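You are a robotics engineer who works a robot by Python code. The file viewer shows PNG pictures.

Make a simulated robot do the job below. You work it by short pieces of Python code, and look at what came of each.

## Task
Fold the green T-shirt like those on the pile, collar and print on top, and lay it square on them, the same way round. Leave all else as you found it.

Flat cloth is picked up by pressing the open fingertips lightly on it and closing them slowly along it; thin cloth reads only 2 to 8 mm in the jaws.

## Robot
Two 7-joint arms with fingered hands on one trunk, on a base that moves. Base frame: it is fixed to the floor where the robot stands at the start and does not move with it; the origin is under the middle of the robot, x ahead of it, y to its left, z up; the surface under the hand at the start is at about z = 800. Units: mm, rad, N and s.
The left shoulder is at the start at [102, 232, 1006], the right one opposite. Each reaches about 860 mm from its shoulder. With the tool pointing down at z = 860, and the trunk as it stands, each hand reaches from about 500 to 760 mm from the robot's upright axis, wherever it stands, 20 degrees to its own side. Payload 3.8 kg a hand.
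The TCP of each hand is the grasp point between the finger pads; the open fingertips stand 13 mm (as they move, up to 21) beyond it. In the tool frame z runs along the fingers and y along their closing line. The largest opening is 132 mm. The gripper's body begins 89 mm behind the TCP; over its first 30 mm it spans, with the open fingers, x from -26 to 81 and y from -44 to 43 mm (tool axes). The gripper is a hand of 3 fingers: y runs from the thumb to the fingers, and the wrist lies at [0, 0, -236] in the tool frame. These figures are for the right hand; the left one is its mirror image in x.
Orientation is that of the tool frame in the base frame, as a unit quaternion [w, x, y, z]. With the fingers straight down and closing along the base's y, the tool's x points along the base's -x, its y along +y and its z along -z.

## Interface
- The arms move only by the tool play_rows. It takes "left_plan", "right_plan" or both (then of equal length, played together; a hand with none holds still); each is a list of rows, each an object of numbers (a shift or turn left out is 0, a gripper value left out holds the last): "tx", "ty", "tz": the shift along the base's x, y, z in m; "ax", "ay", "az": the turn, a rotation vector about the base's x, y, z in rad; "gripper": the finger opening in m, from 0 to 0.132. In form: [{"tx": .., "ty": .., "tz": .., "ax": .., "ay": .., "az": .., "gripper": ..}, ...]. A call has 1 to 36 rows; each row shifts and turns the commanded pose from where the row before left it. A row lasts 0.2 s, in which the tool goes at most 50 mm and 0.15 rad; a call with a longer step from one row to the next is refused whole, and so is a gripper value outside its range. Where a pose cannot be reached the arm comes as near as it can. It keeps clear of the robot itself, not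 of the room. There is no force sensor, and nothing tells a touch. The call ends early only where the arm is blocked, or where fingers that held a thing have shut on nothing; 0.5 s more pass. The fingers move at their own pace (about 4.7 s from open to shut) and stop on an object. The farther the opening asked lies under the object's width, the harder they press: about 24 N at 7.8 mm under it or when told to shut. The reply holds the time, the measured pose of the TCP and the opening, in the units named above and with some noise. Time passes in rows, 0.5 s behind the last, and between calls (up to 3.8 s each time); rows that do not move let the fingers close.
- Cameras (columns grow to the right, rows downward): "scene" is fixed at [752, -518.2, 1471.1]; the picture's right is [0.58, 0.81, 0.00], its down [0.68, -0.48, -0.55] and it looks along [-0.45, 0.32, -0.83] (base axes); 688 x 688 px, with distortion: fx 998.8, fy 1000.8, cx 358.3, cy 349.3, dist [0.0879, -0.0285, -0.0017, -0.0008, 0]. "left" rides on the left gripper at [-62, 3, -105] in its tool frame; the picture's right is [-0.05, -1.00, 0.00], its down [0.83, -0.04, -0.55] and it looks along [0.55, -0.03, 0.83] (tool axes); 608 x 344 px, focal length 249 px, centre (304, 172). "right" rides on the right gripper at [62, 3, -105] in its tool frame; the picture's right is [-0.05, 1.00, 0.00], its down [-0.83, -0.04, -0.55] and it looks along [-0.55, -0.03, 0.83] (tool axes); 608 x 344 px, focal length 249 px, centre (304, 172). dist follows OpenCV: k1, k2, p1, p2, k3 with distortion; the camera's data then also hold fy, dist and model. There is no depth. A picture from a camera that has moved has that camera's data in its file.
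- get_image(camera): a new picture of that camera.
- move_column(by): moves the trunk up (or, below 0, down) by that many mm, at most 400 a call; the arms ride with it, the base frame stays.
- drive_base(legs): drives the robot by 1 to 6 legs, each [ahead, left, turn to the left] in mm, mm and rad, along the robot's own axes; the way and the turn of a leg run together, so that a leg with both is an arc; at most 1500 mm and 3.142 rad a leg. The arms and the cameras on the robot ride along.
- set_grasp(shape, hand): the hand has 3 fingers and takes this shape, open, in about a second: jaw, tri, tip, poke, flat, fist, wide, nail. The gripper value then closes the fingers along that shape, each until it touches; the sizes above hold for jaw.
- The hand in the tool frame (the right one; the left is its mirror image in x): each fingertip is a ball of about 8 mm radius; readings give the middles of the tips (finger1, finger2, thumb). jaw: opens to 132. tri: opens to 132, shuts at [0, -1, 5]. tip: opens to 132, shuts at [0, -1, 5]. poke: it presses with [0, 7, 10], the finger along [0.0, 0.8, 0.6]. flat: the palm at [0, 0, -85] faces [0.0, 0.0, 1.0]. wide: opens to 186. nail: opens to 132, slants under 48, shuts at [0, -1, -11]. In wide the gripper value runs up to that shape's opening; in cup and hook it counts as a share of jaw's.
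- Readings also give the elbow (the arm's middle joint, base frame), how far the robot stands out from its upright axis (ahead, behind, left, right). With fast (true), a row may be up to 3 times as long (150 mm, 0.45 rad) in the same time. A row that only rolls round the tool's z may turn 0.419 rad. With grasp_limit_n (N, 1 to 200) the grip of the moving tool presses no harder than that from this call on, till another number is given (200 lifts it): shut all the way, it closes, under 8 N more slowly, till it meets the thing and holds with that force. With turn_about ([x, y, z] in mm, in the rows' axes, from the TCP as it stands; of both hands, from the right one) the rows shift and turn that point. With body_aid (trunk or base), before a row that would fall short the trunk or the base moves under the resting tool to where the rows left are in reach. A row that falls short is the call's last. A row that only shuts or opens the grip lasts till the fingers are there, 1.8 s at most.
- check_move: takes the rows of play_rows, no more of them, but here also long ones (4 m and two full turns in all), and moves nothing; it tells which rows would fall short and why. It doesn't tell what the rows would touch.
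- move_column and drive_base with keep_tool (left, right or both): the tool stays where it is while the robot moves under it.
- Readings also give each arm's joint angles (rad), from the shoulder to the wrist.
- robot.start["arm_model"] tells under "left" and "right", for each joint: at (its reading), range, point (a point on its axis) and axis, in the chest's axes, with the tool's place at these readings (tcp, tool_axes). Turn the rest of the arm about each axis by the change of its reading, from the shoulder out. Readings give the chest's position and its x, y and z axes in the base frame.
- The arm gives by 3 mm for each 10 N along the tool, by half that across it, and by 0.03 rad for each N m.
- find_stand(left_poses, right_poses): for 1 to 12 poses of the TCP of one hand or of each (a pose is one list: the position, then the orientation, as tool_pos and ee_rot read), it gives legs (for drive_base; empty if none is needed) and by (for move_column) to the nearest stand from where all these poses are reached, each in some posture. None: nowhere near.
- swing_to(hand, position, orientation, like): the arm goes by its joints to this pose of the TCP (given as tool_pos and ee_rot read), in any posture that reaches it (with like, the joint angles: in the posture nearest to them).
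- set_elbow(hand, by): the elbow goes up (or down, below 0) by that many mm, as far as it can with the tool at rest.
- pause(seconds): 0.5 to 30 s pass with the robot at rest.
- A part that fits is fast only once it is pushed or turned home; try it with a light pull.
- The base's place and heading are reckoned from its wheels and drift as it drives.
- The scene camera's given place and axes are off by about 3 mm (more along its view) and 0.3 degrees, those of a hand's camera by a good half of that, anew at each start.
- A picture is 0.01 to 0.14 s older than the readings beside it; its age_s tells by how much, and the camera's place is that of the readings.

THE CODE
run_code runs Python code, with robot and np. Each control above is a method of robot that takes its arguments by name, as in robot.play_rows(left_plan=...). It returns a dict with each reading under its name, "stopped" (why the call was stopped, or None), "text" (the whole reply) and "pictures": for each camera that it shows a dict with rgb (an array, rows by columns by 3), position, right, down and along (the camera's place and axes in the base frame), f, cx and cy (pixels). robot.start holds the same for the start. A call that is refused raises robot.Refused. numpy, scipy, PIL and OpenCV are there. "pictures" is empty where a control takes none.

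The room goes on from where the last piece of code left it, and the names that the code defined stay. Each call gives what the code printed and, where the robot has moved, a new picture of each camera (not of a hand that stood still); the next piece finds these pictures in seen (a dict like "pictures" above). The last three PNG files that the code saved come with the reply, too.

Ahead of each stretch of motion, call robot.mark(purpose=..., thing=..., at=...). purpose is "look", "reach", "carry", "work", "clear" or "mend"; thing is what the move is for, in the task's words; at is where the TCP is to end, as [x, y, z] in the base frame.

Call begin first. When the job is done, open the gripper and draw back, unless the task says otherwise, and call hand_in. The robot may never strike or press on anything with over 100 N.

Request:
begin()

```text
The code runs in /workdir/runs/start0.
time_s: 0.0
left_tool_pos: [437.0, -52.3, 957.6]
left_ee_rot: [0.002, 0.002, 1.0, -0.002]
left_gripper_width: 131.8
left_shape: jaw
left_fingertips: [[-11.6, 74.1, 5.4], [12.1, 73.7, 4.5], [0.4, -75.4, 3.3]]
left_joint angles: [2.527, 0.665, -1.29, 1.592, -1.15, 1.703, -0.047]
left_elbow: [396.9, 239.8, 1140.8]
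right_tool_pos: [340.3, -426.0, 966.5]
right_ee_rot: [0.003, -0.003, 1.0, 0.0]
right_gripper_width: 131.8
right_shape: jaw
right_fingertips: [[12.5, 74.9, 5.9], [-11.7, 73.6, 5.0], [-0.4, -74.6, 3.9]]
right_joint angles: [-1.021, 1.703, 2.072, 1.986, -1.119, 1.892, 2.114]
right_elbow: [88.1, -549.0, 1094.9]
trunk travel left (down, up): [-291.0, 190.0]
robot x, y, heading: [-0.7, -1.5, -0.001]
stands out: [520.0, 290.0, 310.0, 620.0]
chest position: [56.5, -0.1, 993.6]
chest axes: [[0.8384, 0.0, -0.545], [0.0, 1.0, 0.0], [0.545, 0.0, 0.8384]]
at 0 s; pictures: scene, right, left
```

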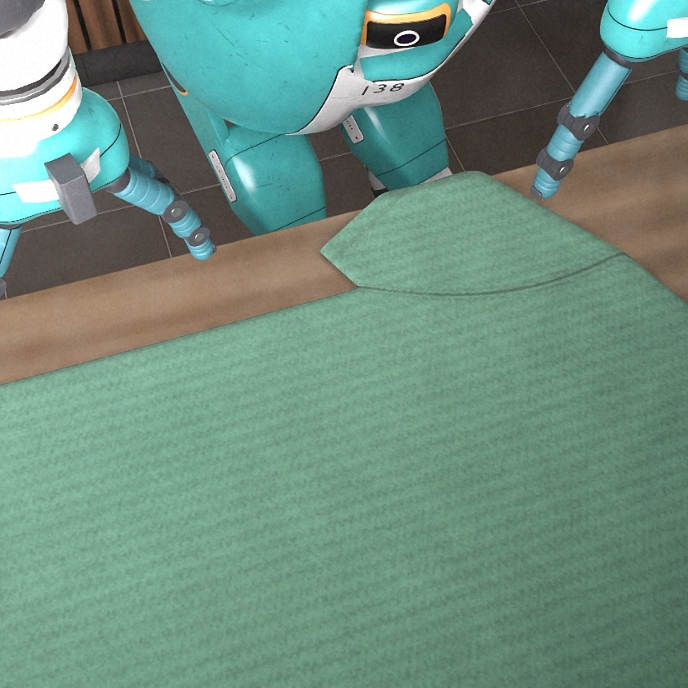

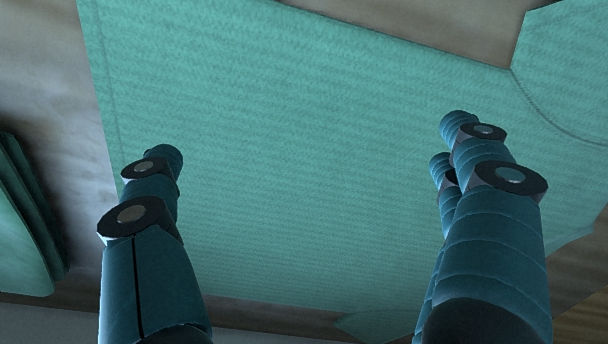

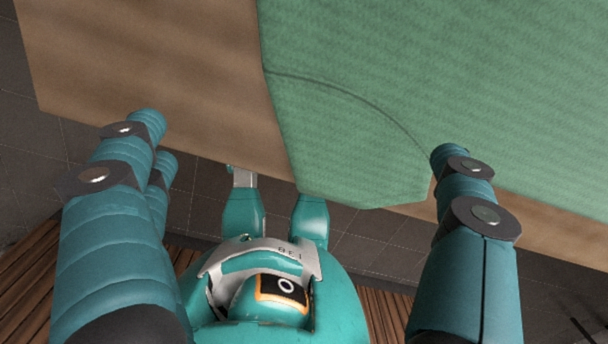

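```python
import numpy as np, cv2
from PIL import Image
print(robot.start.keys())
for k,v in robot.start['pictures'].items():
    print(k,{a:(b if a!='rgb' else b.shape) for a,b in v.items()})
print(robot.start['arm_model'])
print(robot.start['text'])
print([m for m in dir(robot) if not m.startswith('_')])
```

```text
dict_keys(['stopped', 'text', 'time_s', 'left_tool_pos', 'left_ee_rot', 'left_gripper_width', 'left_shape', 'left_fingertips', 'left_joint angles', 'left_elbow', 'right_tool_pos', 'right_ee_rot', 'right_gripper_width', 'right_shape', 'right_fingertips', 'right_joint angles', 'right_elbow', 'trunk travel left (down, up)', 'robot x, y, heading', 'stands out', 'chest position', 'chest axes', 'pictures', 'arm_model'])
scene {'position': array([ 752. , -518.2, 1471.1]), 'right': array([0.5819, 0.8133, 0.    ]), 'down': array([ 0.6767, -0.4842, -0.5546]), 'along': array([-0.451 ,  0.3227, -0.8321]), 'f': 998.8, 'cx': 358.3, 'cy': 349.3, 'fy': 1000.8, 'dist': array([ 0.0879, -0.0285, -0.0017, -0.0008,  0.    ]), 'model': 'radial', 'age_s': 0.028, 'rgb': (688, 688, 3)}
right {'position': array([ 277.5, -423.1, 1070.7]), 'right': array([ 4.250e-02,  9.991e-01, -7.000e-04]), 'down': array([ 0.8266, -0.0348,  0.5617]), 'along': array([ 0.5612, -0.0245, -0.8273]), 'f': 248.7, 'cx': 304.0, 'cy': 172.0, 'age_s': 0.036, 'rgb': (344, 608, 3)}
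left {'position': array([ 498.4,  -49.5, 1063.5]), 'right': array([ 0.0497, -0.9988,  0.0048]), 'down': array([-0.834 , -0.0388,  0.5504]), 'along': array([-0.5495, -0.0313, -0.8349]), 'f': 248.7, 'cx': 304.0, 'cy': 172.0, 'age_s': 0.017, 'rgb': (344, 608, 3)}
{'left': {'at': [2.52654, 0.66532, -1.28997, 1.59157, -1.14965, 1.70431, -0.04712], 'range': [[-1.15192, 2.96706], [-0.40143, 2.56563], [-2.56563, 2.56563], [0.03491, 2.51327], [-2.86234, 2.86234], [-2.00713, 2.00713], [-3.00197, 3.00197]], 'point': [[20.0, 173.9, 0.0], [31.8, 232.0, 35.4], [83.9, 243.2, 116.1], [204.7, 240.1, 309.0], [216.8, 148.7, 346.9], [208.8, -51.6, 374.9], [239.0, -51.8, 328.9]], 'axis': [[0.0, -0.9553, -0.2955], [-0.8168, -0.1705, 0.5512], [-0.5389, -0.1159, -0.8344], [0.8419, -0.1074, -0.5289], [0.0395, 0.9896, -0.1381], [0.8354, 0.0432, 0.548], [-0.5487, 0.0041, 0.836]], 'slides': [False, False, False, False, False, False, False], 'tcp': [338.5, -52.6, 177.3], 'tool_axes': [[-0.836, 0.004, -0.5487], [0.0056, 1.0, -0.0012], [0.5487, -0.0041, -0.836]]}, 'right': {'at': [-1.02084, 1.70414, 2.0724, 1.98531, -1.11928, 1.89246, 2.11272], 'range': [[-1.15192, 2.96706], [-0.40143, 2.56563], [-2.56563, 2.56563], [0.03491, 2.51327], [-2.86234, 2.86234], [-2.00713, 2.00713], [-3.00197, 3.00197]], 'point': [[20.0, -173.9, 0.0], [2.6, -240.0, 9.3], [-11.1, -333.6, 29.5], [-28.6, -548.6, 102.2], [21.1, -526.2, 185.7], [122.6, -425.9, 329.1], [152.9, -425.9, 283.2]], 'axis': [[0.0, -0.9553, 0.2955], [-0.5227, 0.2519, 0.8144], [-0.1415, -0.9677, 0.2085], [-0.8626, 0.2239, 0.4537], [0.5016, 0.4957, 0.709], [-0.4359, 0.8527, -0.2878], [0.5503, -0.0005, -0.835]], 'slides': [False, False, False, False, False, False, False], 'tcp': [252.7, -426.0, 131.8], 'tool_axes': [[-0.8349, -0.0076, -0.5503], [-0.0061, 1.0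, -0.0046], [0.5503, -0.0005, -0.835]]}}
time_s: 0.0
left_tool_pos: [437.0, -52.3, 957.6]
left_ee_rot: [0.002, 0.002, 1.0, -0.002]
left_gripper_width: 131.8
left_shape: jaw
left_fingertips: [[-11.6, 74.1, 5.4], [12.1, 73.7, 4.5], [0.4, -75.4, 3.3]]
left_joint angles: [2.527, 0.665, -1.29, 1.592, -1.15, 1.703, -0.047]
left_elbow: [396.9, 239.8, 1140.8]
right_tool_pos: [340.3, -426.0, 966.5]
right_ee_rot: [0.003, -0.003, 1.0, 0.0]
right_gripper_width: 131.8
right_shape: jaw
right_fingertips: [[12.5, 74.9, 5.9], [-11.7, 73.6, 5.0], [-0.4, -74.6, 3.9]]
right_joint angles: [-1.021, 1.703, 2.072, 1.986, -1.119, 1.892, 2.114]
right_elbow: [88.1, -549.0, 1094.9]
trunk travel left (down, up): [-291.0, 190.0]
robot x, y, heading: [-0.7, -1.5, -0.001]
stands out: [520.0, 290.0, 310.0, 620.0]
chest position: [56.5, -0.1, 993.6]
chest axes: [[0.8384, 0.0, -0.545], [0.0, 1.0, 0.0], [0.545, 0.0, 0.8384]]
['Refused', 'start']
at 0 s; pictures: none, as the robot has not moved
```

```python
def proj(cam,P):
    P=np.asarray(P,float); d=P-cam['position']
    x=d@cam['right']; y=d@cam['down']; z=d@cam['along']
    zz=np.where(z>1e-6,z,1e-6)
    x=x/zz;y=y/zz
    if 'dist' in cam:
        k1,k2,p1,p2,k3=cam['dist']; r2=x*x+y*y
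        r2c=np.minimum(r2,1.0)
        rad=1+k1*r2c+k2*r2c**2+k3*r2c**3
        x,y=x*rad+2*p1*x*y+p2*(r2+2*x*x), y*rad+p1*(r2+2*y*y)+2*p2*x*y
    u=cam['f']*x+cam['cx']; v=cam.get('fy',cam['f'])*y+cam['cy']
    u=np.where(z>1e-6,u,-1e4)
    return np.stack([u,v],-1)
def ray(cam,u,v):
    x=(u-cam['cx'])/cam['f']; y=(v-cam['cy'])/cam.get('fy',cam['f'])
    if 'dist' in cam:
        K=np.array([[cam['f'],0,cam['cx']],[0,cam['fy'],cam['cy']],[0,0,1]])
        x,y=cv2.undistortPoints(np.array([[[u,v]]],float),K,np.array(cam['dist']))[0,0]
    d=cam['along']+x*cam['right']+y*cam['down']
    return d/np.linalg.norm(d)
def hit(cam,u,v,z=800):
    d=ray(cam,u,v); return cam['position']+d*(z-cam['position'][2])/d[2]
def ortho(cam,z=800,xr=(100,1100),yr=(-1100,400),s=0.7,grid=True):
    # picture: up = +x, left = +y
    xs=np.arange(xr[1],xr[0],-1/s); ys=np.arange(yr[1],yr[0],-1/s)
    Y,X=np.meshgrid(ys,xs)
    uv=proj(cam,np.stack([X,Y,np.full_like(X,z)],-1)).astype(np.float32)
    im=cv2.remap(cam['rgb'],uv[...,0],uv[...,1],cv2.INTER_LINEAR)
    if grid: im=addgrid(im,xr,yr,s)
    return im
def addgrid(im,xr,yr,s,step=100):
    im=im.copy(); ov=im.copy()
    for x in range(int(np.ceil(xr[0]/step))*step,int(xr[1])+1,step):
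        r=int(round((xr[1]-x)*s)); cv2.line(ov,(0,r),(im.shape[1],r),(255,255,0),1); cv2.putText(im,str(x),(2,r-2),0,0.4,(255,255,0),1);cv2.putText(ov,str(x),(2,r-2),0,0.4,(255,255,0),1)
    for y in range(int(np.ceil(yr[0]/step))*step,int(yr[1])+1,step):
        c=int(round((yr[1]-y)*s)); cv2.line(ov,(c,0),(c,im.shape[0]),(255,255,0),1); cv2.putText(im,str(y),(c+2,12),0,0.4,(255,255,0),1);cv2.putText(ov,str(y),(c+2,12),0,0.4,(255,255,0),1)
    return cv2.addWeighted(im,0.65,ov,0.35,0)
def save(im,name): Image.fromarray(im).save(name)
P0=robot.start['pictures']
for k in P0: save(ortho(P0[k]),f'o_{k}.png')
```

```text
at 0 s; pictures: o_scene.png, o_right.png, o_left.png
```

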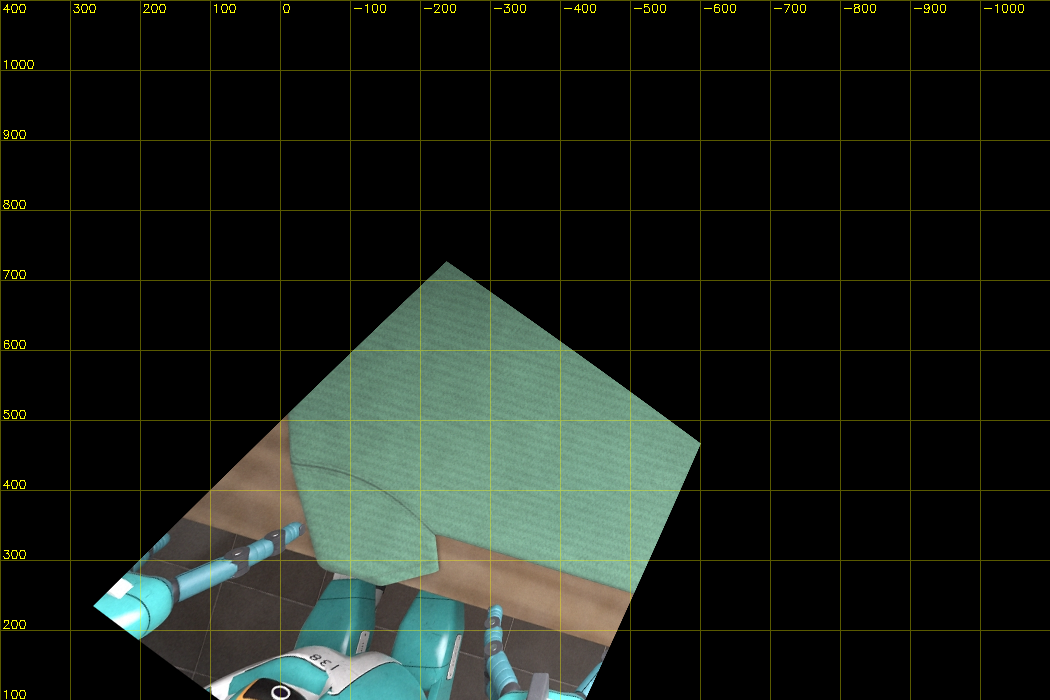

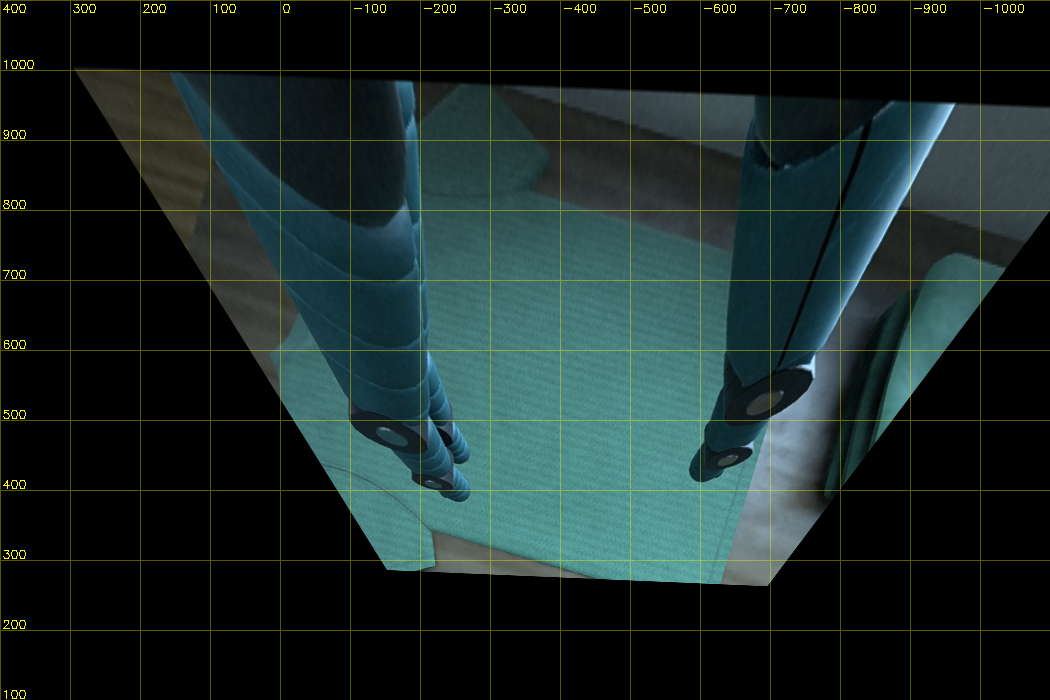

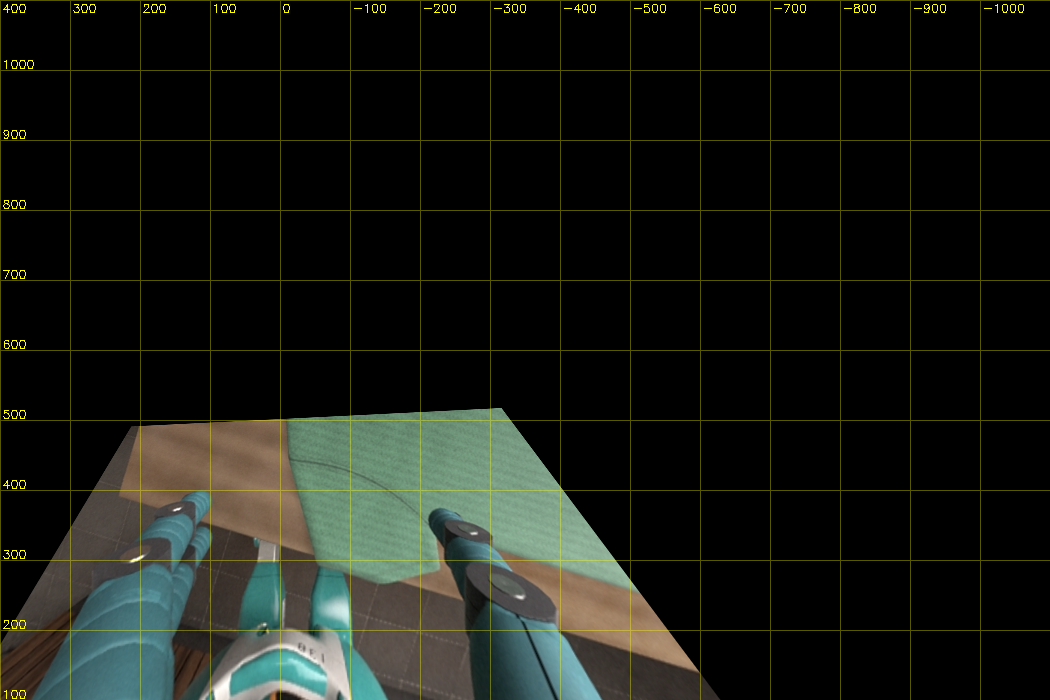

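```python
def up(cam,name,f=2,box=None,gamma=1.0):
    im=cam['rgb']
    if box: im=im[box[1]:box[3],box[0]:box[2]]
    im=cv2.resize(im,None,fx=f,fy=f,interpolation=cv2.INTER_CUBIC)
    if gamma!=1: im=(255*(im/255.)**gamma).astype(np.uint8)
    save(im,name)
up(P0['right'],'r.png',2.5,gamma=0.7); up(P0['left'],'l.png',2.5,gamma=0.7)
def tri(obs):
    A=np.zeros((3,3));b=np.zeros(3)
    for cam,u,v in obs:
        d=ray(cam,u,v);M=np.eye(3)-np.outer(d,d);A+=M;b+=M@cam['position']
    p=np.linalg.solve(A,b)
    return p.round(1),[round(float(np.linalg.norm(np.cross(p-c['position'],ray(c,u,v)))),1) for c,u,v in obs]
print(tri([(P0['scene'],358,287),(P0['right'],510,68)]))
print(tri([(P0['scene'],624,253),(P0['left'],263,68)]))
print(tri([(P0['scene'],320,251),(P0['left'],426,200),(P0['right'],526,11)]))
for n,(c,u,v) in dict(e1=('scene',0,299),e2=('scene',687,124),e3=('left',40,110),e4=('left',607,251),s1=('scene',0,384),s2=('scene',358,287),farpit=('right',352,314),far2=('right',208,295),hem0=('right',77,0),hem1=('right',118,195),fe1=('right',0,301),fe2=('right',340,338)).items():
    print(n,hit(P0[c],u,v).round(0))
```

```text
(array([ 340.1, -222.6,  807. ]), [2.0, 2.0])
(array([443.4, -13.7, 799.4]), [3.4, 3.4])
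(array([ 290.9, -226.5,  805.7]), [1.7, 0.9, 1.3])
e1 [ 176. -470.  800.]
e2 [362. 139. 800.]
e3 [392. 231. 800.]
e4 [ 195. -557.  800.]
s1 [ 252. -504.  800.]
s2 [ 337. -222.  800.]
farpit [ 834. -344.  800.]
far2 [ 748. -634.  800.]
hem0 [ 267. -626.  800.]
hem1 [ 489. -694.  800.]
fe1 [  752. -1062.   800.]
fe2 [ 947. -365.  800.]
at 0 s; pictures: r.png, l.png
```

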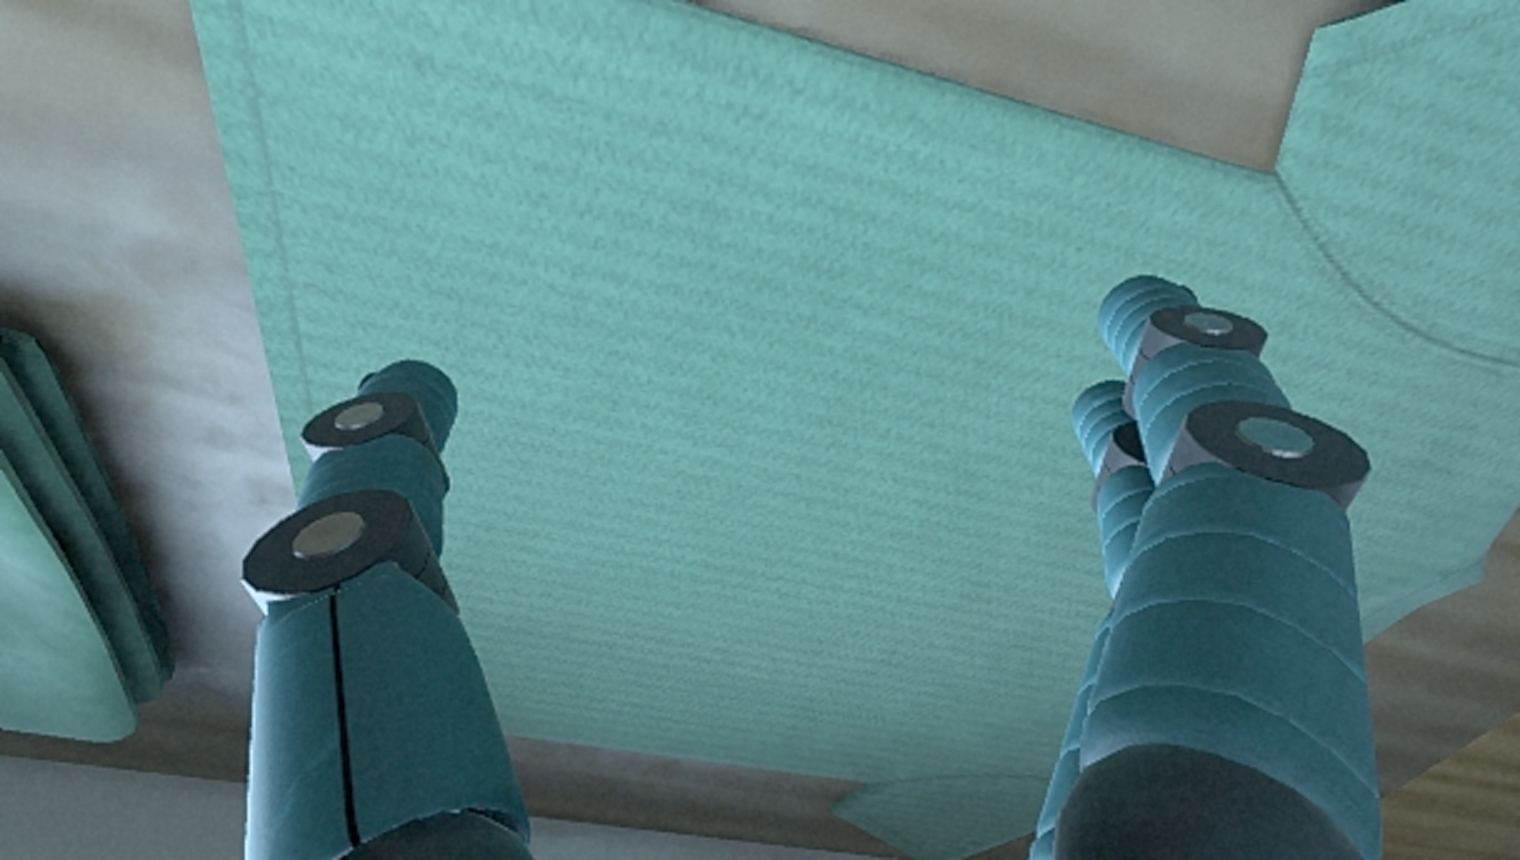

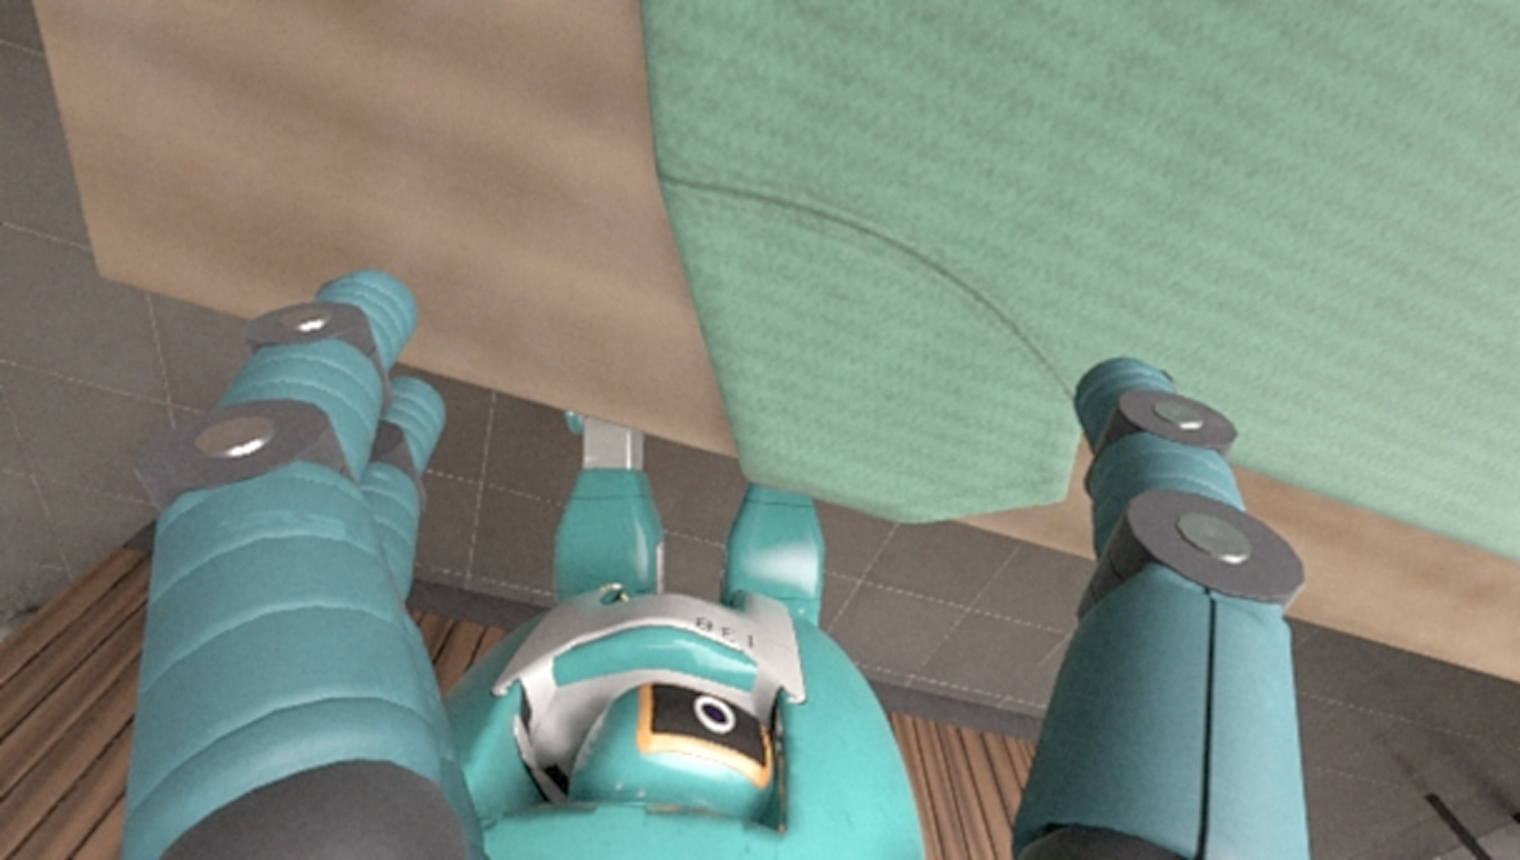

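```python
from scipy.spatial.transform import Rotation as Rot, Slerp
TH=np.radians(-17.0)
RT=Rot.from_euler('z',TH)
def W(p): return RT.apply(np.asarray(p,float))
def T(p): return RT.inv().apply(np.asarray(p,float))
def q2R(q): return Rot.from_quat([q[1],q[2],q[3],q[0]])
def R2q(R):
    x,y,z,w=R.as_quat(); return [float(w),float(x),float(y),float(z)]
DOWN=q2R([0,0,1,0])
def ori(yaw=0,fwd=0,side=0):
    # table frame: yaw about the vertical, then lean so that the tips point forward (+a) by fwd, left (+b) by side
    return RT*Rot.from_euler('x',side,degrees=True)*Rot.from_euler('y',-fwd,degrees=True)*Rot.from_euler('z',yaw,degrees=True)*DOWN
def pose(p,R): return [float(v) for v in W(p)]+R2q(R)
for name,L,R_ in [
 ('near',[pose([400,60,808],ori(0))],[pose([400,-480,808],ori(0))]),
 ('far0',[pose([880,60,808],ori(0))],[pose([880,-480,808],ori(0))]),
 ('far20',[pose([880,60,808],ori(0,20))],[pose([880,-480,808],ori(0,20))]),
 ('far35',[pose([880,60,808],ori(0,35))],[pose([880,-480,808],ori(0,35))]),
 ('both20',[pose([880,60,808],ori(0,20)),pose([400,60,808],ori(0))],[pose([880,-480,808],ori(0,20)),pose([400,-480,808],ori(0))]),
 ('sleeve',[pose([980,0,808],ori(0,30))],[pose([880,-480,808],ori(0,30))]),
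 ]:
    try:
        r=robot.find_stand(left_poses=L,right_poses=R_); print(name,r['text'] if isinstance(r,dict) else r)
    except Exception as e: print(name,e)
```

```text
near legs: []
by: 0.0
far0 legs: None
by: None
far20 legs: [[150.0, -300.0, 0.0], [0.0, 0.0, -0.262]]
by: 100.0
far35 legs: [[150.0, -225.0, 0.0], [0.0, 0.0, -0.262]]
by: 100.0
both20 legs: None
by: None
sleeve legs: [[150.0, -300.0, 0.0], [0.0, 0.0, -0.262]]
by: 100.0
at 0 s; pictures: scene
```

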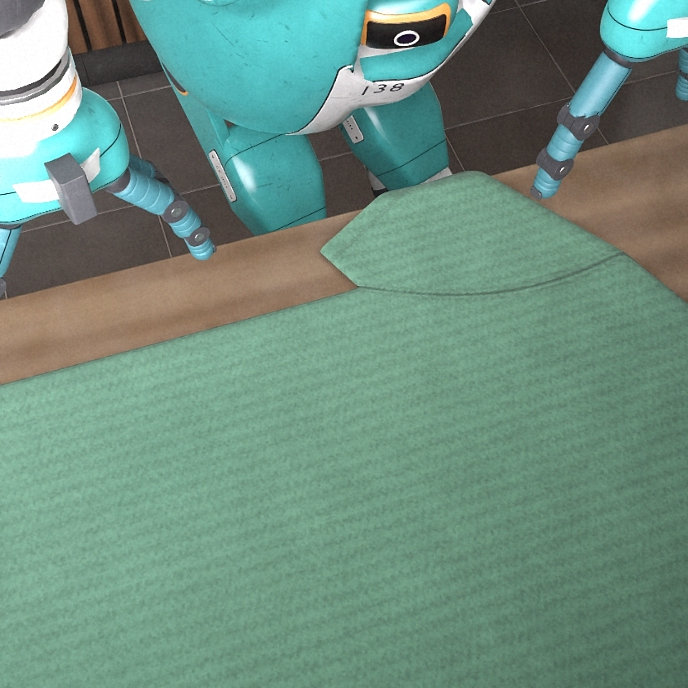

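```python
print('138',tri([(P0['scene'],385,88),(P0['left'],291,253)]))
print('lens',tri([(P0['scene'],406,38),(P0['left'],286,285)]))
AM=robot.start['arm_model']
def fk(hand,q,full=False):
    m=AM[hand]; R=Rot.identity(); t=np.zeros(3); pts=[];axs=[]
    for i in range(7):
        p=np.array(m['point'][i]); a=np.array(m['axis'][i]); a=a/np.linalg.norm(a)
        pts.append(R.apply(p)+t); axs.append(R.apply(a))
        Ri=Rot.from_rotvec(a*(q[i]-m['at'][i]))
        t=R.apply(p-Ri.apply(p))+t; R=R*Ri
    tcp=R.apply(m['tcp'])+t; Rt=R*Rot.from_matrix(np.array(m['tool_axes']).T)
    return (tcp,Rt,np.array(pts),np.array(axs)) if full else (tcp,Rt)
def chest(r): return np.array(r['chest position']),Rot.from_matrix(np.array(r['chest axes']).T)
cp,cR=chest(robot.start)
for h in ('left','right'):
    p,R,pts,ax=fk(h,robot.start[h+'_joint angles'],True)
    print(h,(cR.apply(p)+cp).round(1),np.round(R2q(cR*R),3)); print((cR.apply(pts)+cp).round(0))
print(robot.check_move(right_plan=[dict(tx=0.05,ty=-0.3,tz=0.12,az=-0.7)])['text'])
```

```text
138 (array([137.6, -45.6, 777.5]), [1.0, 1.0])
lens (array([161.1, -40.9, 852.2]), [0.4, 0.4])
left [436.8 -53.1 957.8] [ 0.003  0.002  1.    -0.003]
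[[  73.  174.  983.]
 [ 102.  232. 1006.]
 [ 190.  243. 1045.]
 [ 396.  240. 1141.]
 [ 427.  148. 1166.]
 [ 436.  -52. 1194.]
 [ 436.  -52. 1139.]]
right [ 339.9 -426.2  966.2] [ 0.003 -0.003  1.    -0.   ]
[[  73. -174.  983.]
 [  64. -240. 1000.]
 [  63. -334. 1024.]
 [  88. -549. 1095.]
 [ 175. -526. 1138.]
 [ 338. -426. 1203.]
 [ 339. -426. 1148.]]
right hand would fall short: row 1 (row 1: joint 1, 6 at its end (1 is at the shoulder); short by 217.0 mm and 0.471 rad; the last pose is in reach with the trunk moved by 100.0 mm; with body_aid the robot looks for a place from which the rows are in reach)
right fingertips at the last pose, as now bent (base frame): [[428.0, -661.0, 1081.0], [447.0, -677.0, 1082.0], [342.0, -784.0, 1083.0]]
at 0 s; pictures: scene
```

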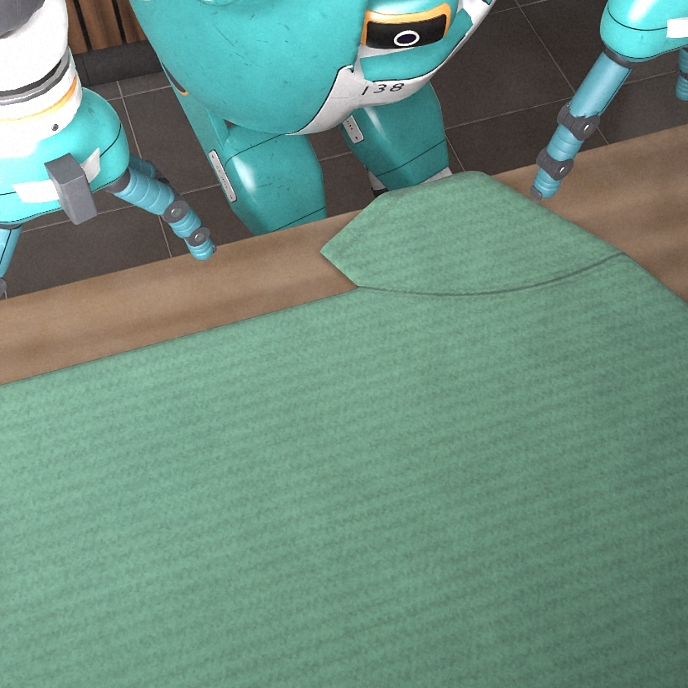

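```python
from scipy.optimize import least_squares
def rodr(a,t):
    K=np.array([[0,-a[2],a[1]],[a[2],0,-a[0]],[-a[1],a[0],0]]); return np.eye(3)+np.sin(t)*K+(1-np.cos(t))*K@K
AMn={h:dict(p=np.array(AM[h]['point']),a=np.array(AM[h]['axis'])/np.linalg.norm(AM[h]['axis'],axis=1)[:,None],at=np.array(AM[h]['at']),rng=np.array(AM[h]['range']),tcp=np.array(AM[h]['tcp']),R=Rot.from_matrix(np.array(AM[h]['tool_axes']).T).as_matrix()) for h in AM}
def fkn(h,q):
    m=AMn[h];R=np.eye(3);t=np.zeros(3);pts=np.zeros((7,3));axs=np.zeros((7,3))
    for i in range(7):
        p=m['p'][i];a=m['a'][i];pts[i]=R@p+t;axs[i]=R@a
        Ri=rodr(a,q[i]-m['at'][i]);t=R@(p-Ri@p)+t;R=R@Ri
    return R@m['tcp']+t,R@m['R'],pts,axs
def ik(h,p,R,q0,it=80,center=0.15):
    m=AMn[h];q=np.array(q0,float);lo,hi=m['rng'].T;mid=(lo+hi)/2;half=(hi-lo)/2
    for k in range(it):
        pp,RR,pts,axs=fkn(h,q)
        e=np.r_[(p-pp)/300,Rot.from_matrix(R@RR.T).as_rotvec()]
        J=np.r_[np.cross(axs,pp-pts).T/300,axs.T]
        Jp=J.T@np.linalg.inv(J@J.T+1e-3*np.eye(6))
        g=-((q-mid)/half)**7/half*center*(k<it-10)*3
        dq=Jp@e+(np.eye(7)-Jp@J)@g
        dq*=min(1,0.3/max(1e-9,np.abs(dq).max()))
        q=np.clip(q+dq,lo,hi)
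    pp,RR,pts,axs=fkn(h,q)
    return q,np.linalg.norm(p-pp),np.linalg.norm(Rot.from_matrix(R@RR.T).as_rotvec()),pts
CH0=(np.array([57.2,1.4,993.6]),Rot.from_euler('y',np.arcsin(0.545)))
def tochest(pT,Rw,base,ch=CH0):
    # base=(a,b), heading square to the table
    p=np.asarray(pT,float)-[base[0],base[1],0]-ch[0]*[1,0,1]
    return ch[1].inv().apply(p),(ch[1].inv()*RT.inv()*Rw).as_matrix()
rng=np.random.default_rng(0)
def postures(h,pT,Rw,base,n=14,ch=CH0):
    p,R=tochest(pT,Rw,base,ch);out=[];lo,hi=AMn[h]['rng'].T
    for k in range(n):
        q,ep,er,pts=ik(h,p,R,lo+(hi-lo)*rng.uniform(.15,.85,7))
        if ep<2 and er<0.01 and all(np.abs(q-o[0]).max()>0.5 for o in out):
            out.append((q,np.minimum(q-lo,hi-q).min(),ch[1].apply(pts[3])+ch[0]))
    return out
np.set_printoptions(precision=2,suppress=True,linewidth=160)
for h,pT,R,base in [('right',[410,-480,808],ori(0),(0,-190)),('right',[620,-480,808],ori(0),(0,-190)),('right',[880,-480,808],ori(0,20),(110,-190)),
   ('left',[410,60,808],ori(0),(0,-190)),('left',[410,60,808],ori(180),(0,-190)),('left',[880,60,808],ori(0,20),(110,-190)),('left',[880,60,808],ori(180,20),(110,-190))]:
    print(h,pT,base)
    for o in postures(h,pT,R,base): print('   ',o[0],round(o[1],2),o[2].round(0))
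```

```text
right [410, -480, 808] (0, -190)
    [ 2.19  1.74 -1.53  2.28 -1.36  1.43  2.57] 0.23 [ 226. -521. 1080.]
    [ 2.7  -0.28  2.12  2.27 -1.77 -1.37 -2.93] 0.07 [ 320.   -9. 1098.]
    [-0.23  2.16  0.83  2.15 -1.23  1.28  2.48] 0.36 [ 212. -499. 1121.]
    [-0.39  2.14  1.01  2.14  1.88 -1.32 -0.64] 0.37 [ 213. -504. 1109.]
    [ 1.62  1.69 -0.87  2.27  1.76 -1.56 -0.55] 0.25 [ 231. -528. 1041.]
right [620, -480, 808] (0, -190)
    [ 2.38 -0.03  1.89  1.35  1.46  1.58  0.76] 0.37 [ 394.  -92. 1039.]
    [ 2.39 -0.02  1.91  1.35 -1.69 -1.57 -2.38] 0.38 [ 394.  -93. 1041.]
    [ 2.11  1.23 -1.44  1.35  1.75 -1.54 -0.98] 0.47 [ 356. -430. 1049.]
    [ 2.24  1.24 -1.66  1.35 -1.29  1.45  2.14] 0.56 [ 355. -424. 1072.]
right [880, -480, 808] (110, -190)
    [ 1.95  0.94 -1.05  0.86 -1.84  1.38  1.92] 0.63 [ 401. -362.  994.]
    [ 2.07  0.97 -1.35  0.86  1.53 -1.27 -1.2 ] 0.74 [ 400. -363. 1021.]
    [2.23 0.16 1.77 0.86 1.77 1.34 1.01] 0.56 [ 420. -160. 1012.]
    [ 1.95  0.21  1.04  0.86 -0.7  -1.62 -1.96] 0.39 [ 421. -192.  941.]
left [410, 60, 808] (0, -190)
    [-0.27  2.28  0.89  2.16  1.94 -1.22  2.58] 0.29 [ 237.  477. 1137.]
    [ 2.78 -0.39  2.2   2.29 -1.77 -1.37  0.33] 0.02 [ 288.  -16. 1099.]
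    [ 1.86  1.59 -1.11  2.29  1.76 -1.54  2.73] 0.22 [ 264.  513. 1047.]
    [ 1.86  1.59 -1.11  2.29 -1.38  1.54 -0.41] 0.22 [ 264.  513. 1047.]
left [410, 60, 808] (0, -190)
    [ 1.83  1.59 -1.07  2.29  1.76 -1.55 -0.41] 0.22 [ 265.  513. 1044.]
    [ 2.78 -0.39  2.2   2.29  1.38  1.37  0.33] 0.01 [ 288.  -16. 1098.]
    [ 1.97  1.61 -1.24  2.29 -1.38  1.5   2.72] 0.22 [ 263.  511. 1059.]
    [-0.39  2.25  1.02  2.15  1.91 -1.27 -0.54] 0.31 [ 239.  483. 1125.]
    [-0.41  2.25  1.05  2.15 -1.24  1.27  2.6 ] 0.32 [ 239.  484. 1122.]
left [880, 60, 808] (110, -190)
    [ 1.89  0.2   0.8   0.88 -0.51 -1.68  1.32] 0.32 [417. 191. 923.]
    [ 2.21  0.08  1.67  0.89  1.85  1.37 -2.07] 0.48 [ 414.  139. 1000.]
    [ 2.21  0.93 -1.67  0.89 -1.41  1.16 -1.12] 0.76 [ 405.  344. 1049.]
left [880, 60, 808] (110, -190)
    [ 2.03  0.9  -1.2   0.89  1.39 -1.33 -1.12] 0.67 [ 408.  349. 1007.]
    [ 2.11  0.92 -1.42  0.89 -1.59  1.25  2.03] 0.76 [ 406.  349. 1028.]
    [ 1.93  0.16  0.95  0.88 -0.66 -1.64 -1.88] 0.36 [416. 177. 932.]
    [ 1.86  0.79 -0.69  0.88  0.99 -1.53 -1.2 ] 0.48 [411. 335. 960.]
at 0 s; pictures: none, as the robot has not moved
```

```python
LAST=robot.start
def leg_to(r,aT,bT,head=TH):
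    x,y,h=r['robot x, y, heading']; d=W([aT,bT,0])[:2]-[x,y]; c,s=np.cos(h),np.sin(h)
    d=np.array([c*d[0]+s*d[1],-s*d[0]+c*d[1]]); t=head-h
    if abs(t)>1e-3:
        V=np.array([[np.sin(t),-(1-np.cos(t))],[1-np.cos(t),np.sin(t)]])/t; d=np.linalg.solve(V,d)
    return [float(d[0]),float(d[1]),float(t)]
def show(r):
    global LAST; LAST=r
    print('t',r['time_s'],'stopped',r['stopped'])
    for h in ('left','right'):
        R=RT.inv()*q2R(r[h+'_ee_rot'])
        print(h,T(r[h+'_tool_pos']).round(1),'z',R.apply([0,0,1]),'y',R.apply([0,1,0]),'w',r[h+'_gripper_width'],'q',np.array(r[h+'_joint angles']))
    x,y,hd=r['robot x, y, heading']; print('base',T([x,y,0])[:2],round(np.degrees(hd-TH),1),'chest',T(r['chest position']),r['chest axes'][0],r['trunk travel left (down, up)'])
lookp=[575,-715,1110]; lookR=ori(-25,14,-6)
for o in postures('right',lookp,lookR,(0,-205)): print(o[0],round(o[1],2),o[2].round(0))
robot.mark(purpose='reach',thing='green T-shirt',at=[float(v) for v in W([340,-631,966])])
r=robot.drive_base(legs=[leg_to(LAST,0,-205)]); show(r)
```

```text
[2.75 0.62 1.58 0.86 1.28 1.8  1.01] 0.21 [ 360. -272. 1199.]
[ 2.71  1.44 -1.5   0.86  1.54 -1.95 -1.2 ] 0.05 [ 279. -454. 1161.]
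t 2.7 stopped None
left [ 436.2 -250.4  957.8] z [ 0. -0. -1.] y [ 0.01  1.   -0.  ] w 131.8 q [ 2.53  0.67 -1.29  1.59 -1.15  1.7  -0.05]
right [ 338.2 -623.7  966.2] z [ 0.01 -0.   -1.  ] y [-0.01  1.   -0.  ] w 131.8 q [-1.02  1.7   2.07  1.99 -1.12  1.89  2.11]
base [  -3.53 -200.18] -0.1 chest [  55.65 -196.73  993.9 ] [0.8011, -0.2473, -0.545] [-291.0, 190.0]
at 3 s; pictures: scene, right, left
```

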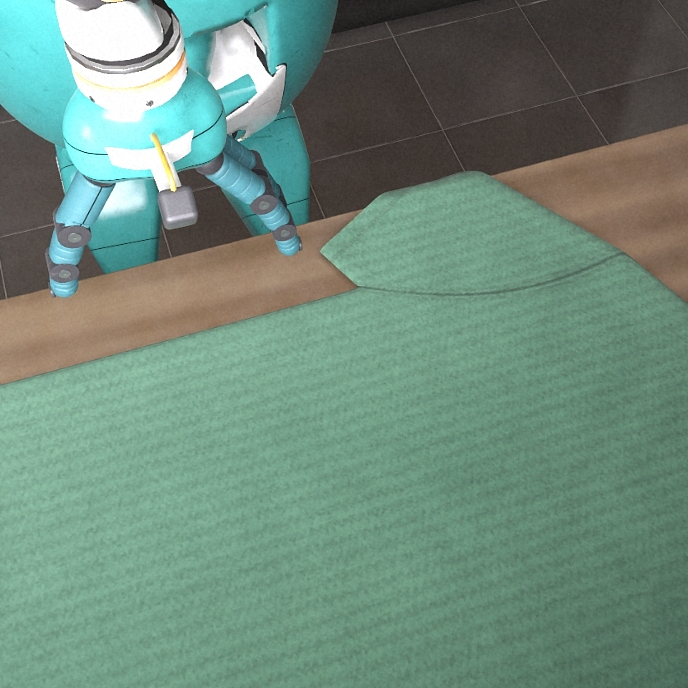

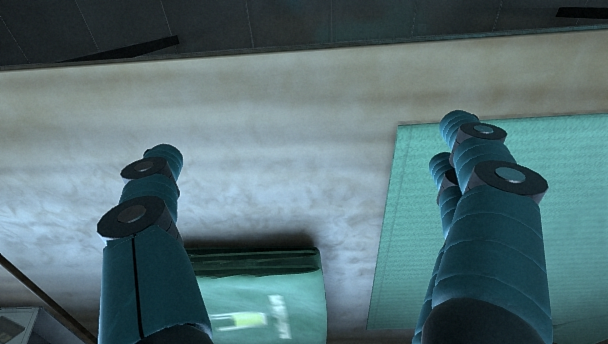

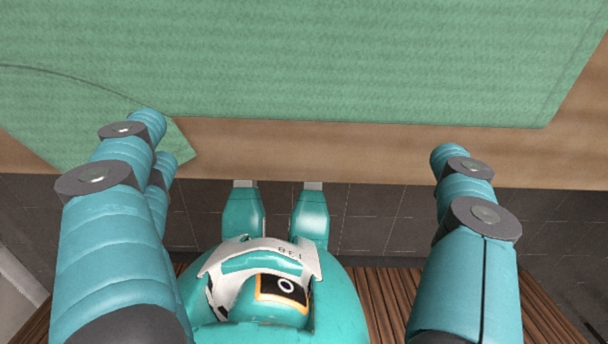

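```python
def orthoT(cam,z=802,ar=(250,1080),br=(-1150,380),s=0.8,grid=True,step=100,gamma=1.0):
    xs=np.arange(ar[1],ar[0],-1/s); ys=np.arange(br[1],br[0],-1/s)
    Y,X=np.meshgrid(ys,xs)
    P=np.stack([X,Y,np.full_like(X,z)],-1)@RT.as_matrix().T
    uv=proj(cam,P).astype(np.float32)
    im=cv2.remap(cam['rgb'],uv[...,0],uv[...,1],cv2.INTER_CUBIC)
    if gamma!=1: im=(255*(im/255.)**gamma).astype(np.uint8)
    return addgrid(im,ar,br,s,step) if grid else im
def hitT(cam,u,v,z=802): return T(hit(cam,u,v,z)).round(1)
P1=dict(seen)
save(orthoT(seen['right'],gamma=.7),'a.png'); save(orthoT(seen['left']),'b.png')
def track(h,pT,Rw,base,q0,ch=CH0):
    p,R=tochest(pT,Rw,base,ch); q,ep,er,pts=ik(h,p,R,q0); lo,hi=AMn[h]['rng'].T
    return q,round(ep,1),round(er,3),round(np.minimum(q-lo,hi-q).min(),2),(ch[1].apply(pts[3])+ch[0]).round(0)
for lp,lr in [([600,-715,1080],ori(-25,22,-10)),([620,-720,1090],ori(-20,26,-10)),([640,-740,1080],ori(-20,26,-12)),([600,-700,1060],ori(-25,18,-8))]:
    print(lp,track('right',lp,lr,(-3,-200),[2.2,1.4,-1.5,1.3,-1.3,1.5,2.2]))
```

```text
[600, -715, 1080] (array([ 2.52,  1.55, -1.34,  1.1 , -1.67,  1.78,  2.03]), np.float64(0.0), np.float64(0.0), np.float64(0.22), array([ 266., -482., 1129.]))
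[620, -720, 1090] (array([ 2.5 ,  1.52, -1.29,  1.04, -1.7 ,  1.73,  1.9 ]), np.float64(0.0), np.float64(0.0), np.float64(0.28), array([ 274., -477., 1129.]))
[640, -740, 1080] (array([ 2.48,  1.47, -1.31,  0.91, -1.74,  1.67,  1.81]), np.float64(0.0), np.float64(0.0), np.float64(0.34), array([ 288., -467., 1128.]))
[600, -700, 1060] (array([ 2.53,  1.52, -1.41,  1.09, -1.6 ,  1.79,  2.07]), np.float64(0.0), np.float64(0.0), np.float64(0.21), array([ 273., -477., 1130.]))
at 3 s; pictures: a.png, b.png
```

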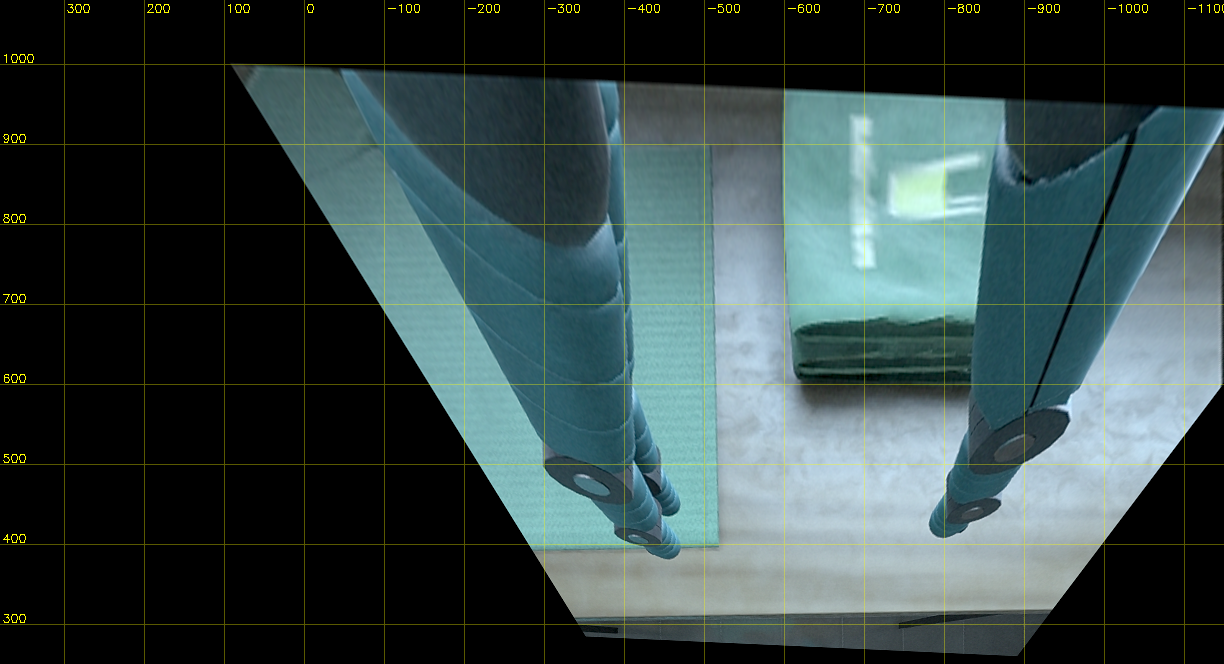

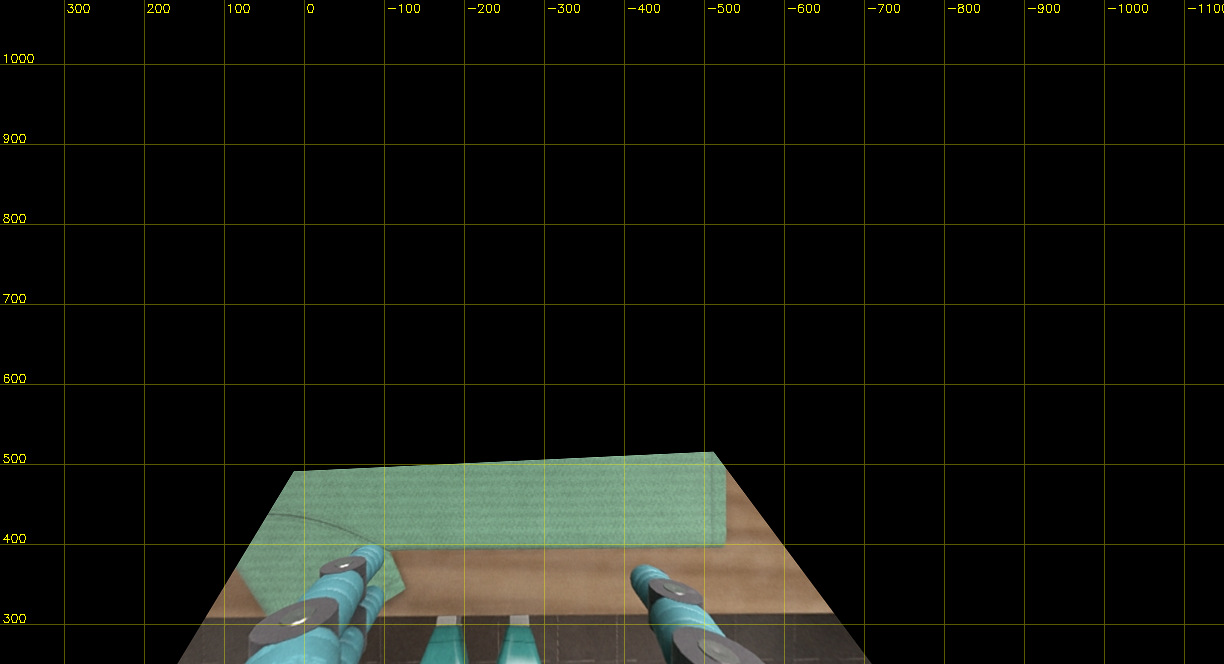

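```python
def camat(h,pT,Rw):
    r=LAST; c=seen[h] if h in seen else P1[h]
    R0=q2R(robot.start[h+'_ee_rot']); p0=np.array(robot.start[h+'_tool_pos']); c=P0[h]
    D=Rw*R0.inv()
    return dict(position=W(pT)+D.apply(c['position']-p0),right=D.apply(c['right']),down=D.apply(c['down']),along=D.apply(c['along']),f=c['f'],cx=c['cx'],cy=c['cy'])
pile=np.array([[605,-610,852],[905,-610,852],[905,-980,852],[605,-980,852]])
ims=[]
for lp,lr in [([600,-715,1080],ori(-25,22,-10)),([620,-740,1100],ori(-35,16,-12)),([610,-730,1110],ori(-50,14,-14)),([640,-740,1080],ori(-60,14,-14))]:
    im=P0['right']['rgb'].copy(); uv=proj(camat('right',lp,lr),W(pile))
    cv2.polylines(im,[uv.astype(np.int32)],True,(255,0,0),2); ims.append(im)
    print(lp,track('right',lp,lr,(-3,-200),[2.2,1.4,-1.5,1.3,-1.3,1.5,2.2]))
save(np.vstack([np.hstack(ims[:2]),np.hstack(ims[2:])]),'a.png')
```

```text
[600, -715, 1080] (array([ 2.52,  1.55, -1.34,  1.1 , -1.67,  1.78,  2.03]), np.float64(0.0), np.float64(0.0), np.float64(0.22), array([ 266., -482., 1129.]))
[620, -740, 1100] (array([ 2.65,  1.28, -1.52,  0.56, -1.71,  1.82,  1.91]), np.float64(0.0), np.float64(0.0), np.float64(0.19), array([ 315., -418., 1163.]))
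[610, -730, 1110] (array([ 2.69,  1.29, -1.56,  0.62, -1.72,  1.86,  2.21]), np.float64(0.0), np.float64(0.0), np.float64(0.14), array([ 312., -417., 1169.]))
[640, -740, 1080] (array([ 2.61,  1.17, -1.57,  0.37, -1.71,  1.77,  2.27]), np.float64(0.0), np.float64(0.0), np.float64(0.24), array([ 342., -387., 1159.]))
at 3 s; pictures: a.png
```

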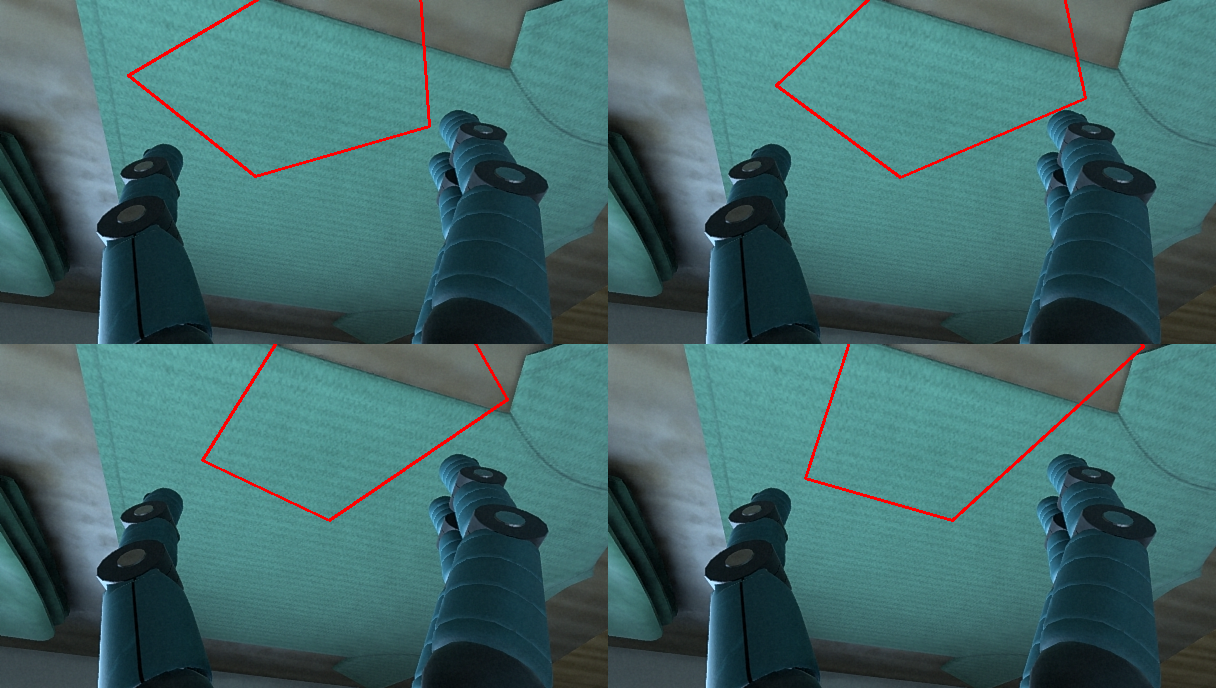

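```python
ims=[]
for lp,lr in [([520,-700,1080],ori(-20,10,-6)),([500,-720,1080],ori(-10,12,-8)),([540,-700,1060],ori(-20,6,-4)),([520,-740,1070],ori(-5,8,-6))]:
    im=P0['right']['rgb'].copy(); uv=proj(camat('right',lp,lr),W(pile))
    cv2.polylines(im,[uv.astype(np.int32)],True,(255,0,0),2); ims.append(im)
    print(lp,track('right',lp,lr,(-3,-200),[2.2,1.4,-1.5,1.3,-1.3,1.5,2.2]))
save(np.vstack([np.hstack(ims[:2]),np.hstack(ims[2:])]),'a.png')
```

```text
[520, -700, 1080] (array([ 2.68,  1.63, -1.49,  1.21, -1.52,  2.01,  2.03]), np.float64(2.5), np.float64(0.01), np.float64(0.0), array([ 239., -493., 1138.]))
[500, -720, 1080] (array([ 2.64,  1.71, -1.4 ,  1.3 , -1.57,  2.01,  1.84]), np.float64(5.6), np.float64(0.024), np.float64(0.0), array([ 219., -508., 1125.]))
[540, -700, 1060] (array([ 2.68,  1.54, -1.6 ,  1.06, -1.46,  1.98,  1.97]), np.float64(0.0), np.float64(0.0), np.float64(0.02), array([ 260., -478., 1143.]))
[520, -740, 1070] (array([ 2.67,  1.62, -1.52,  1.07, -1.56,  2.01,  1.62]), np.float64(1.1), np.float64(0.005), np.float64(0.0), array([ 243., -492., 1136.]))
at 3 s; pictures: a.png
```

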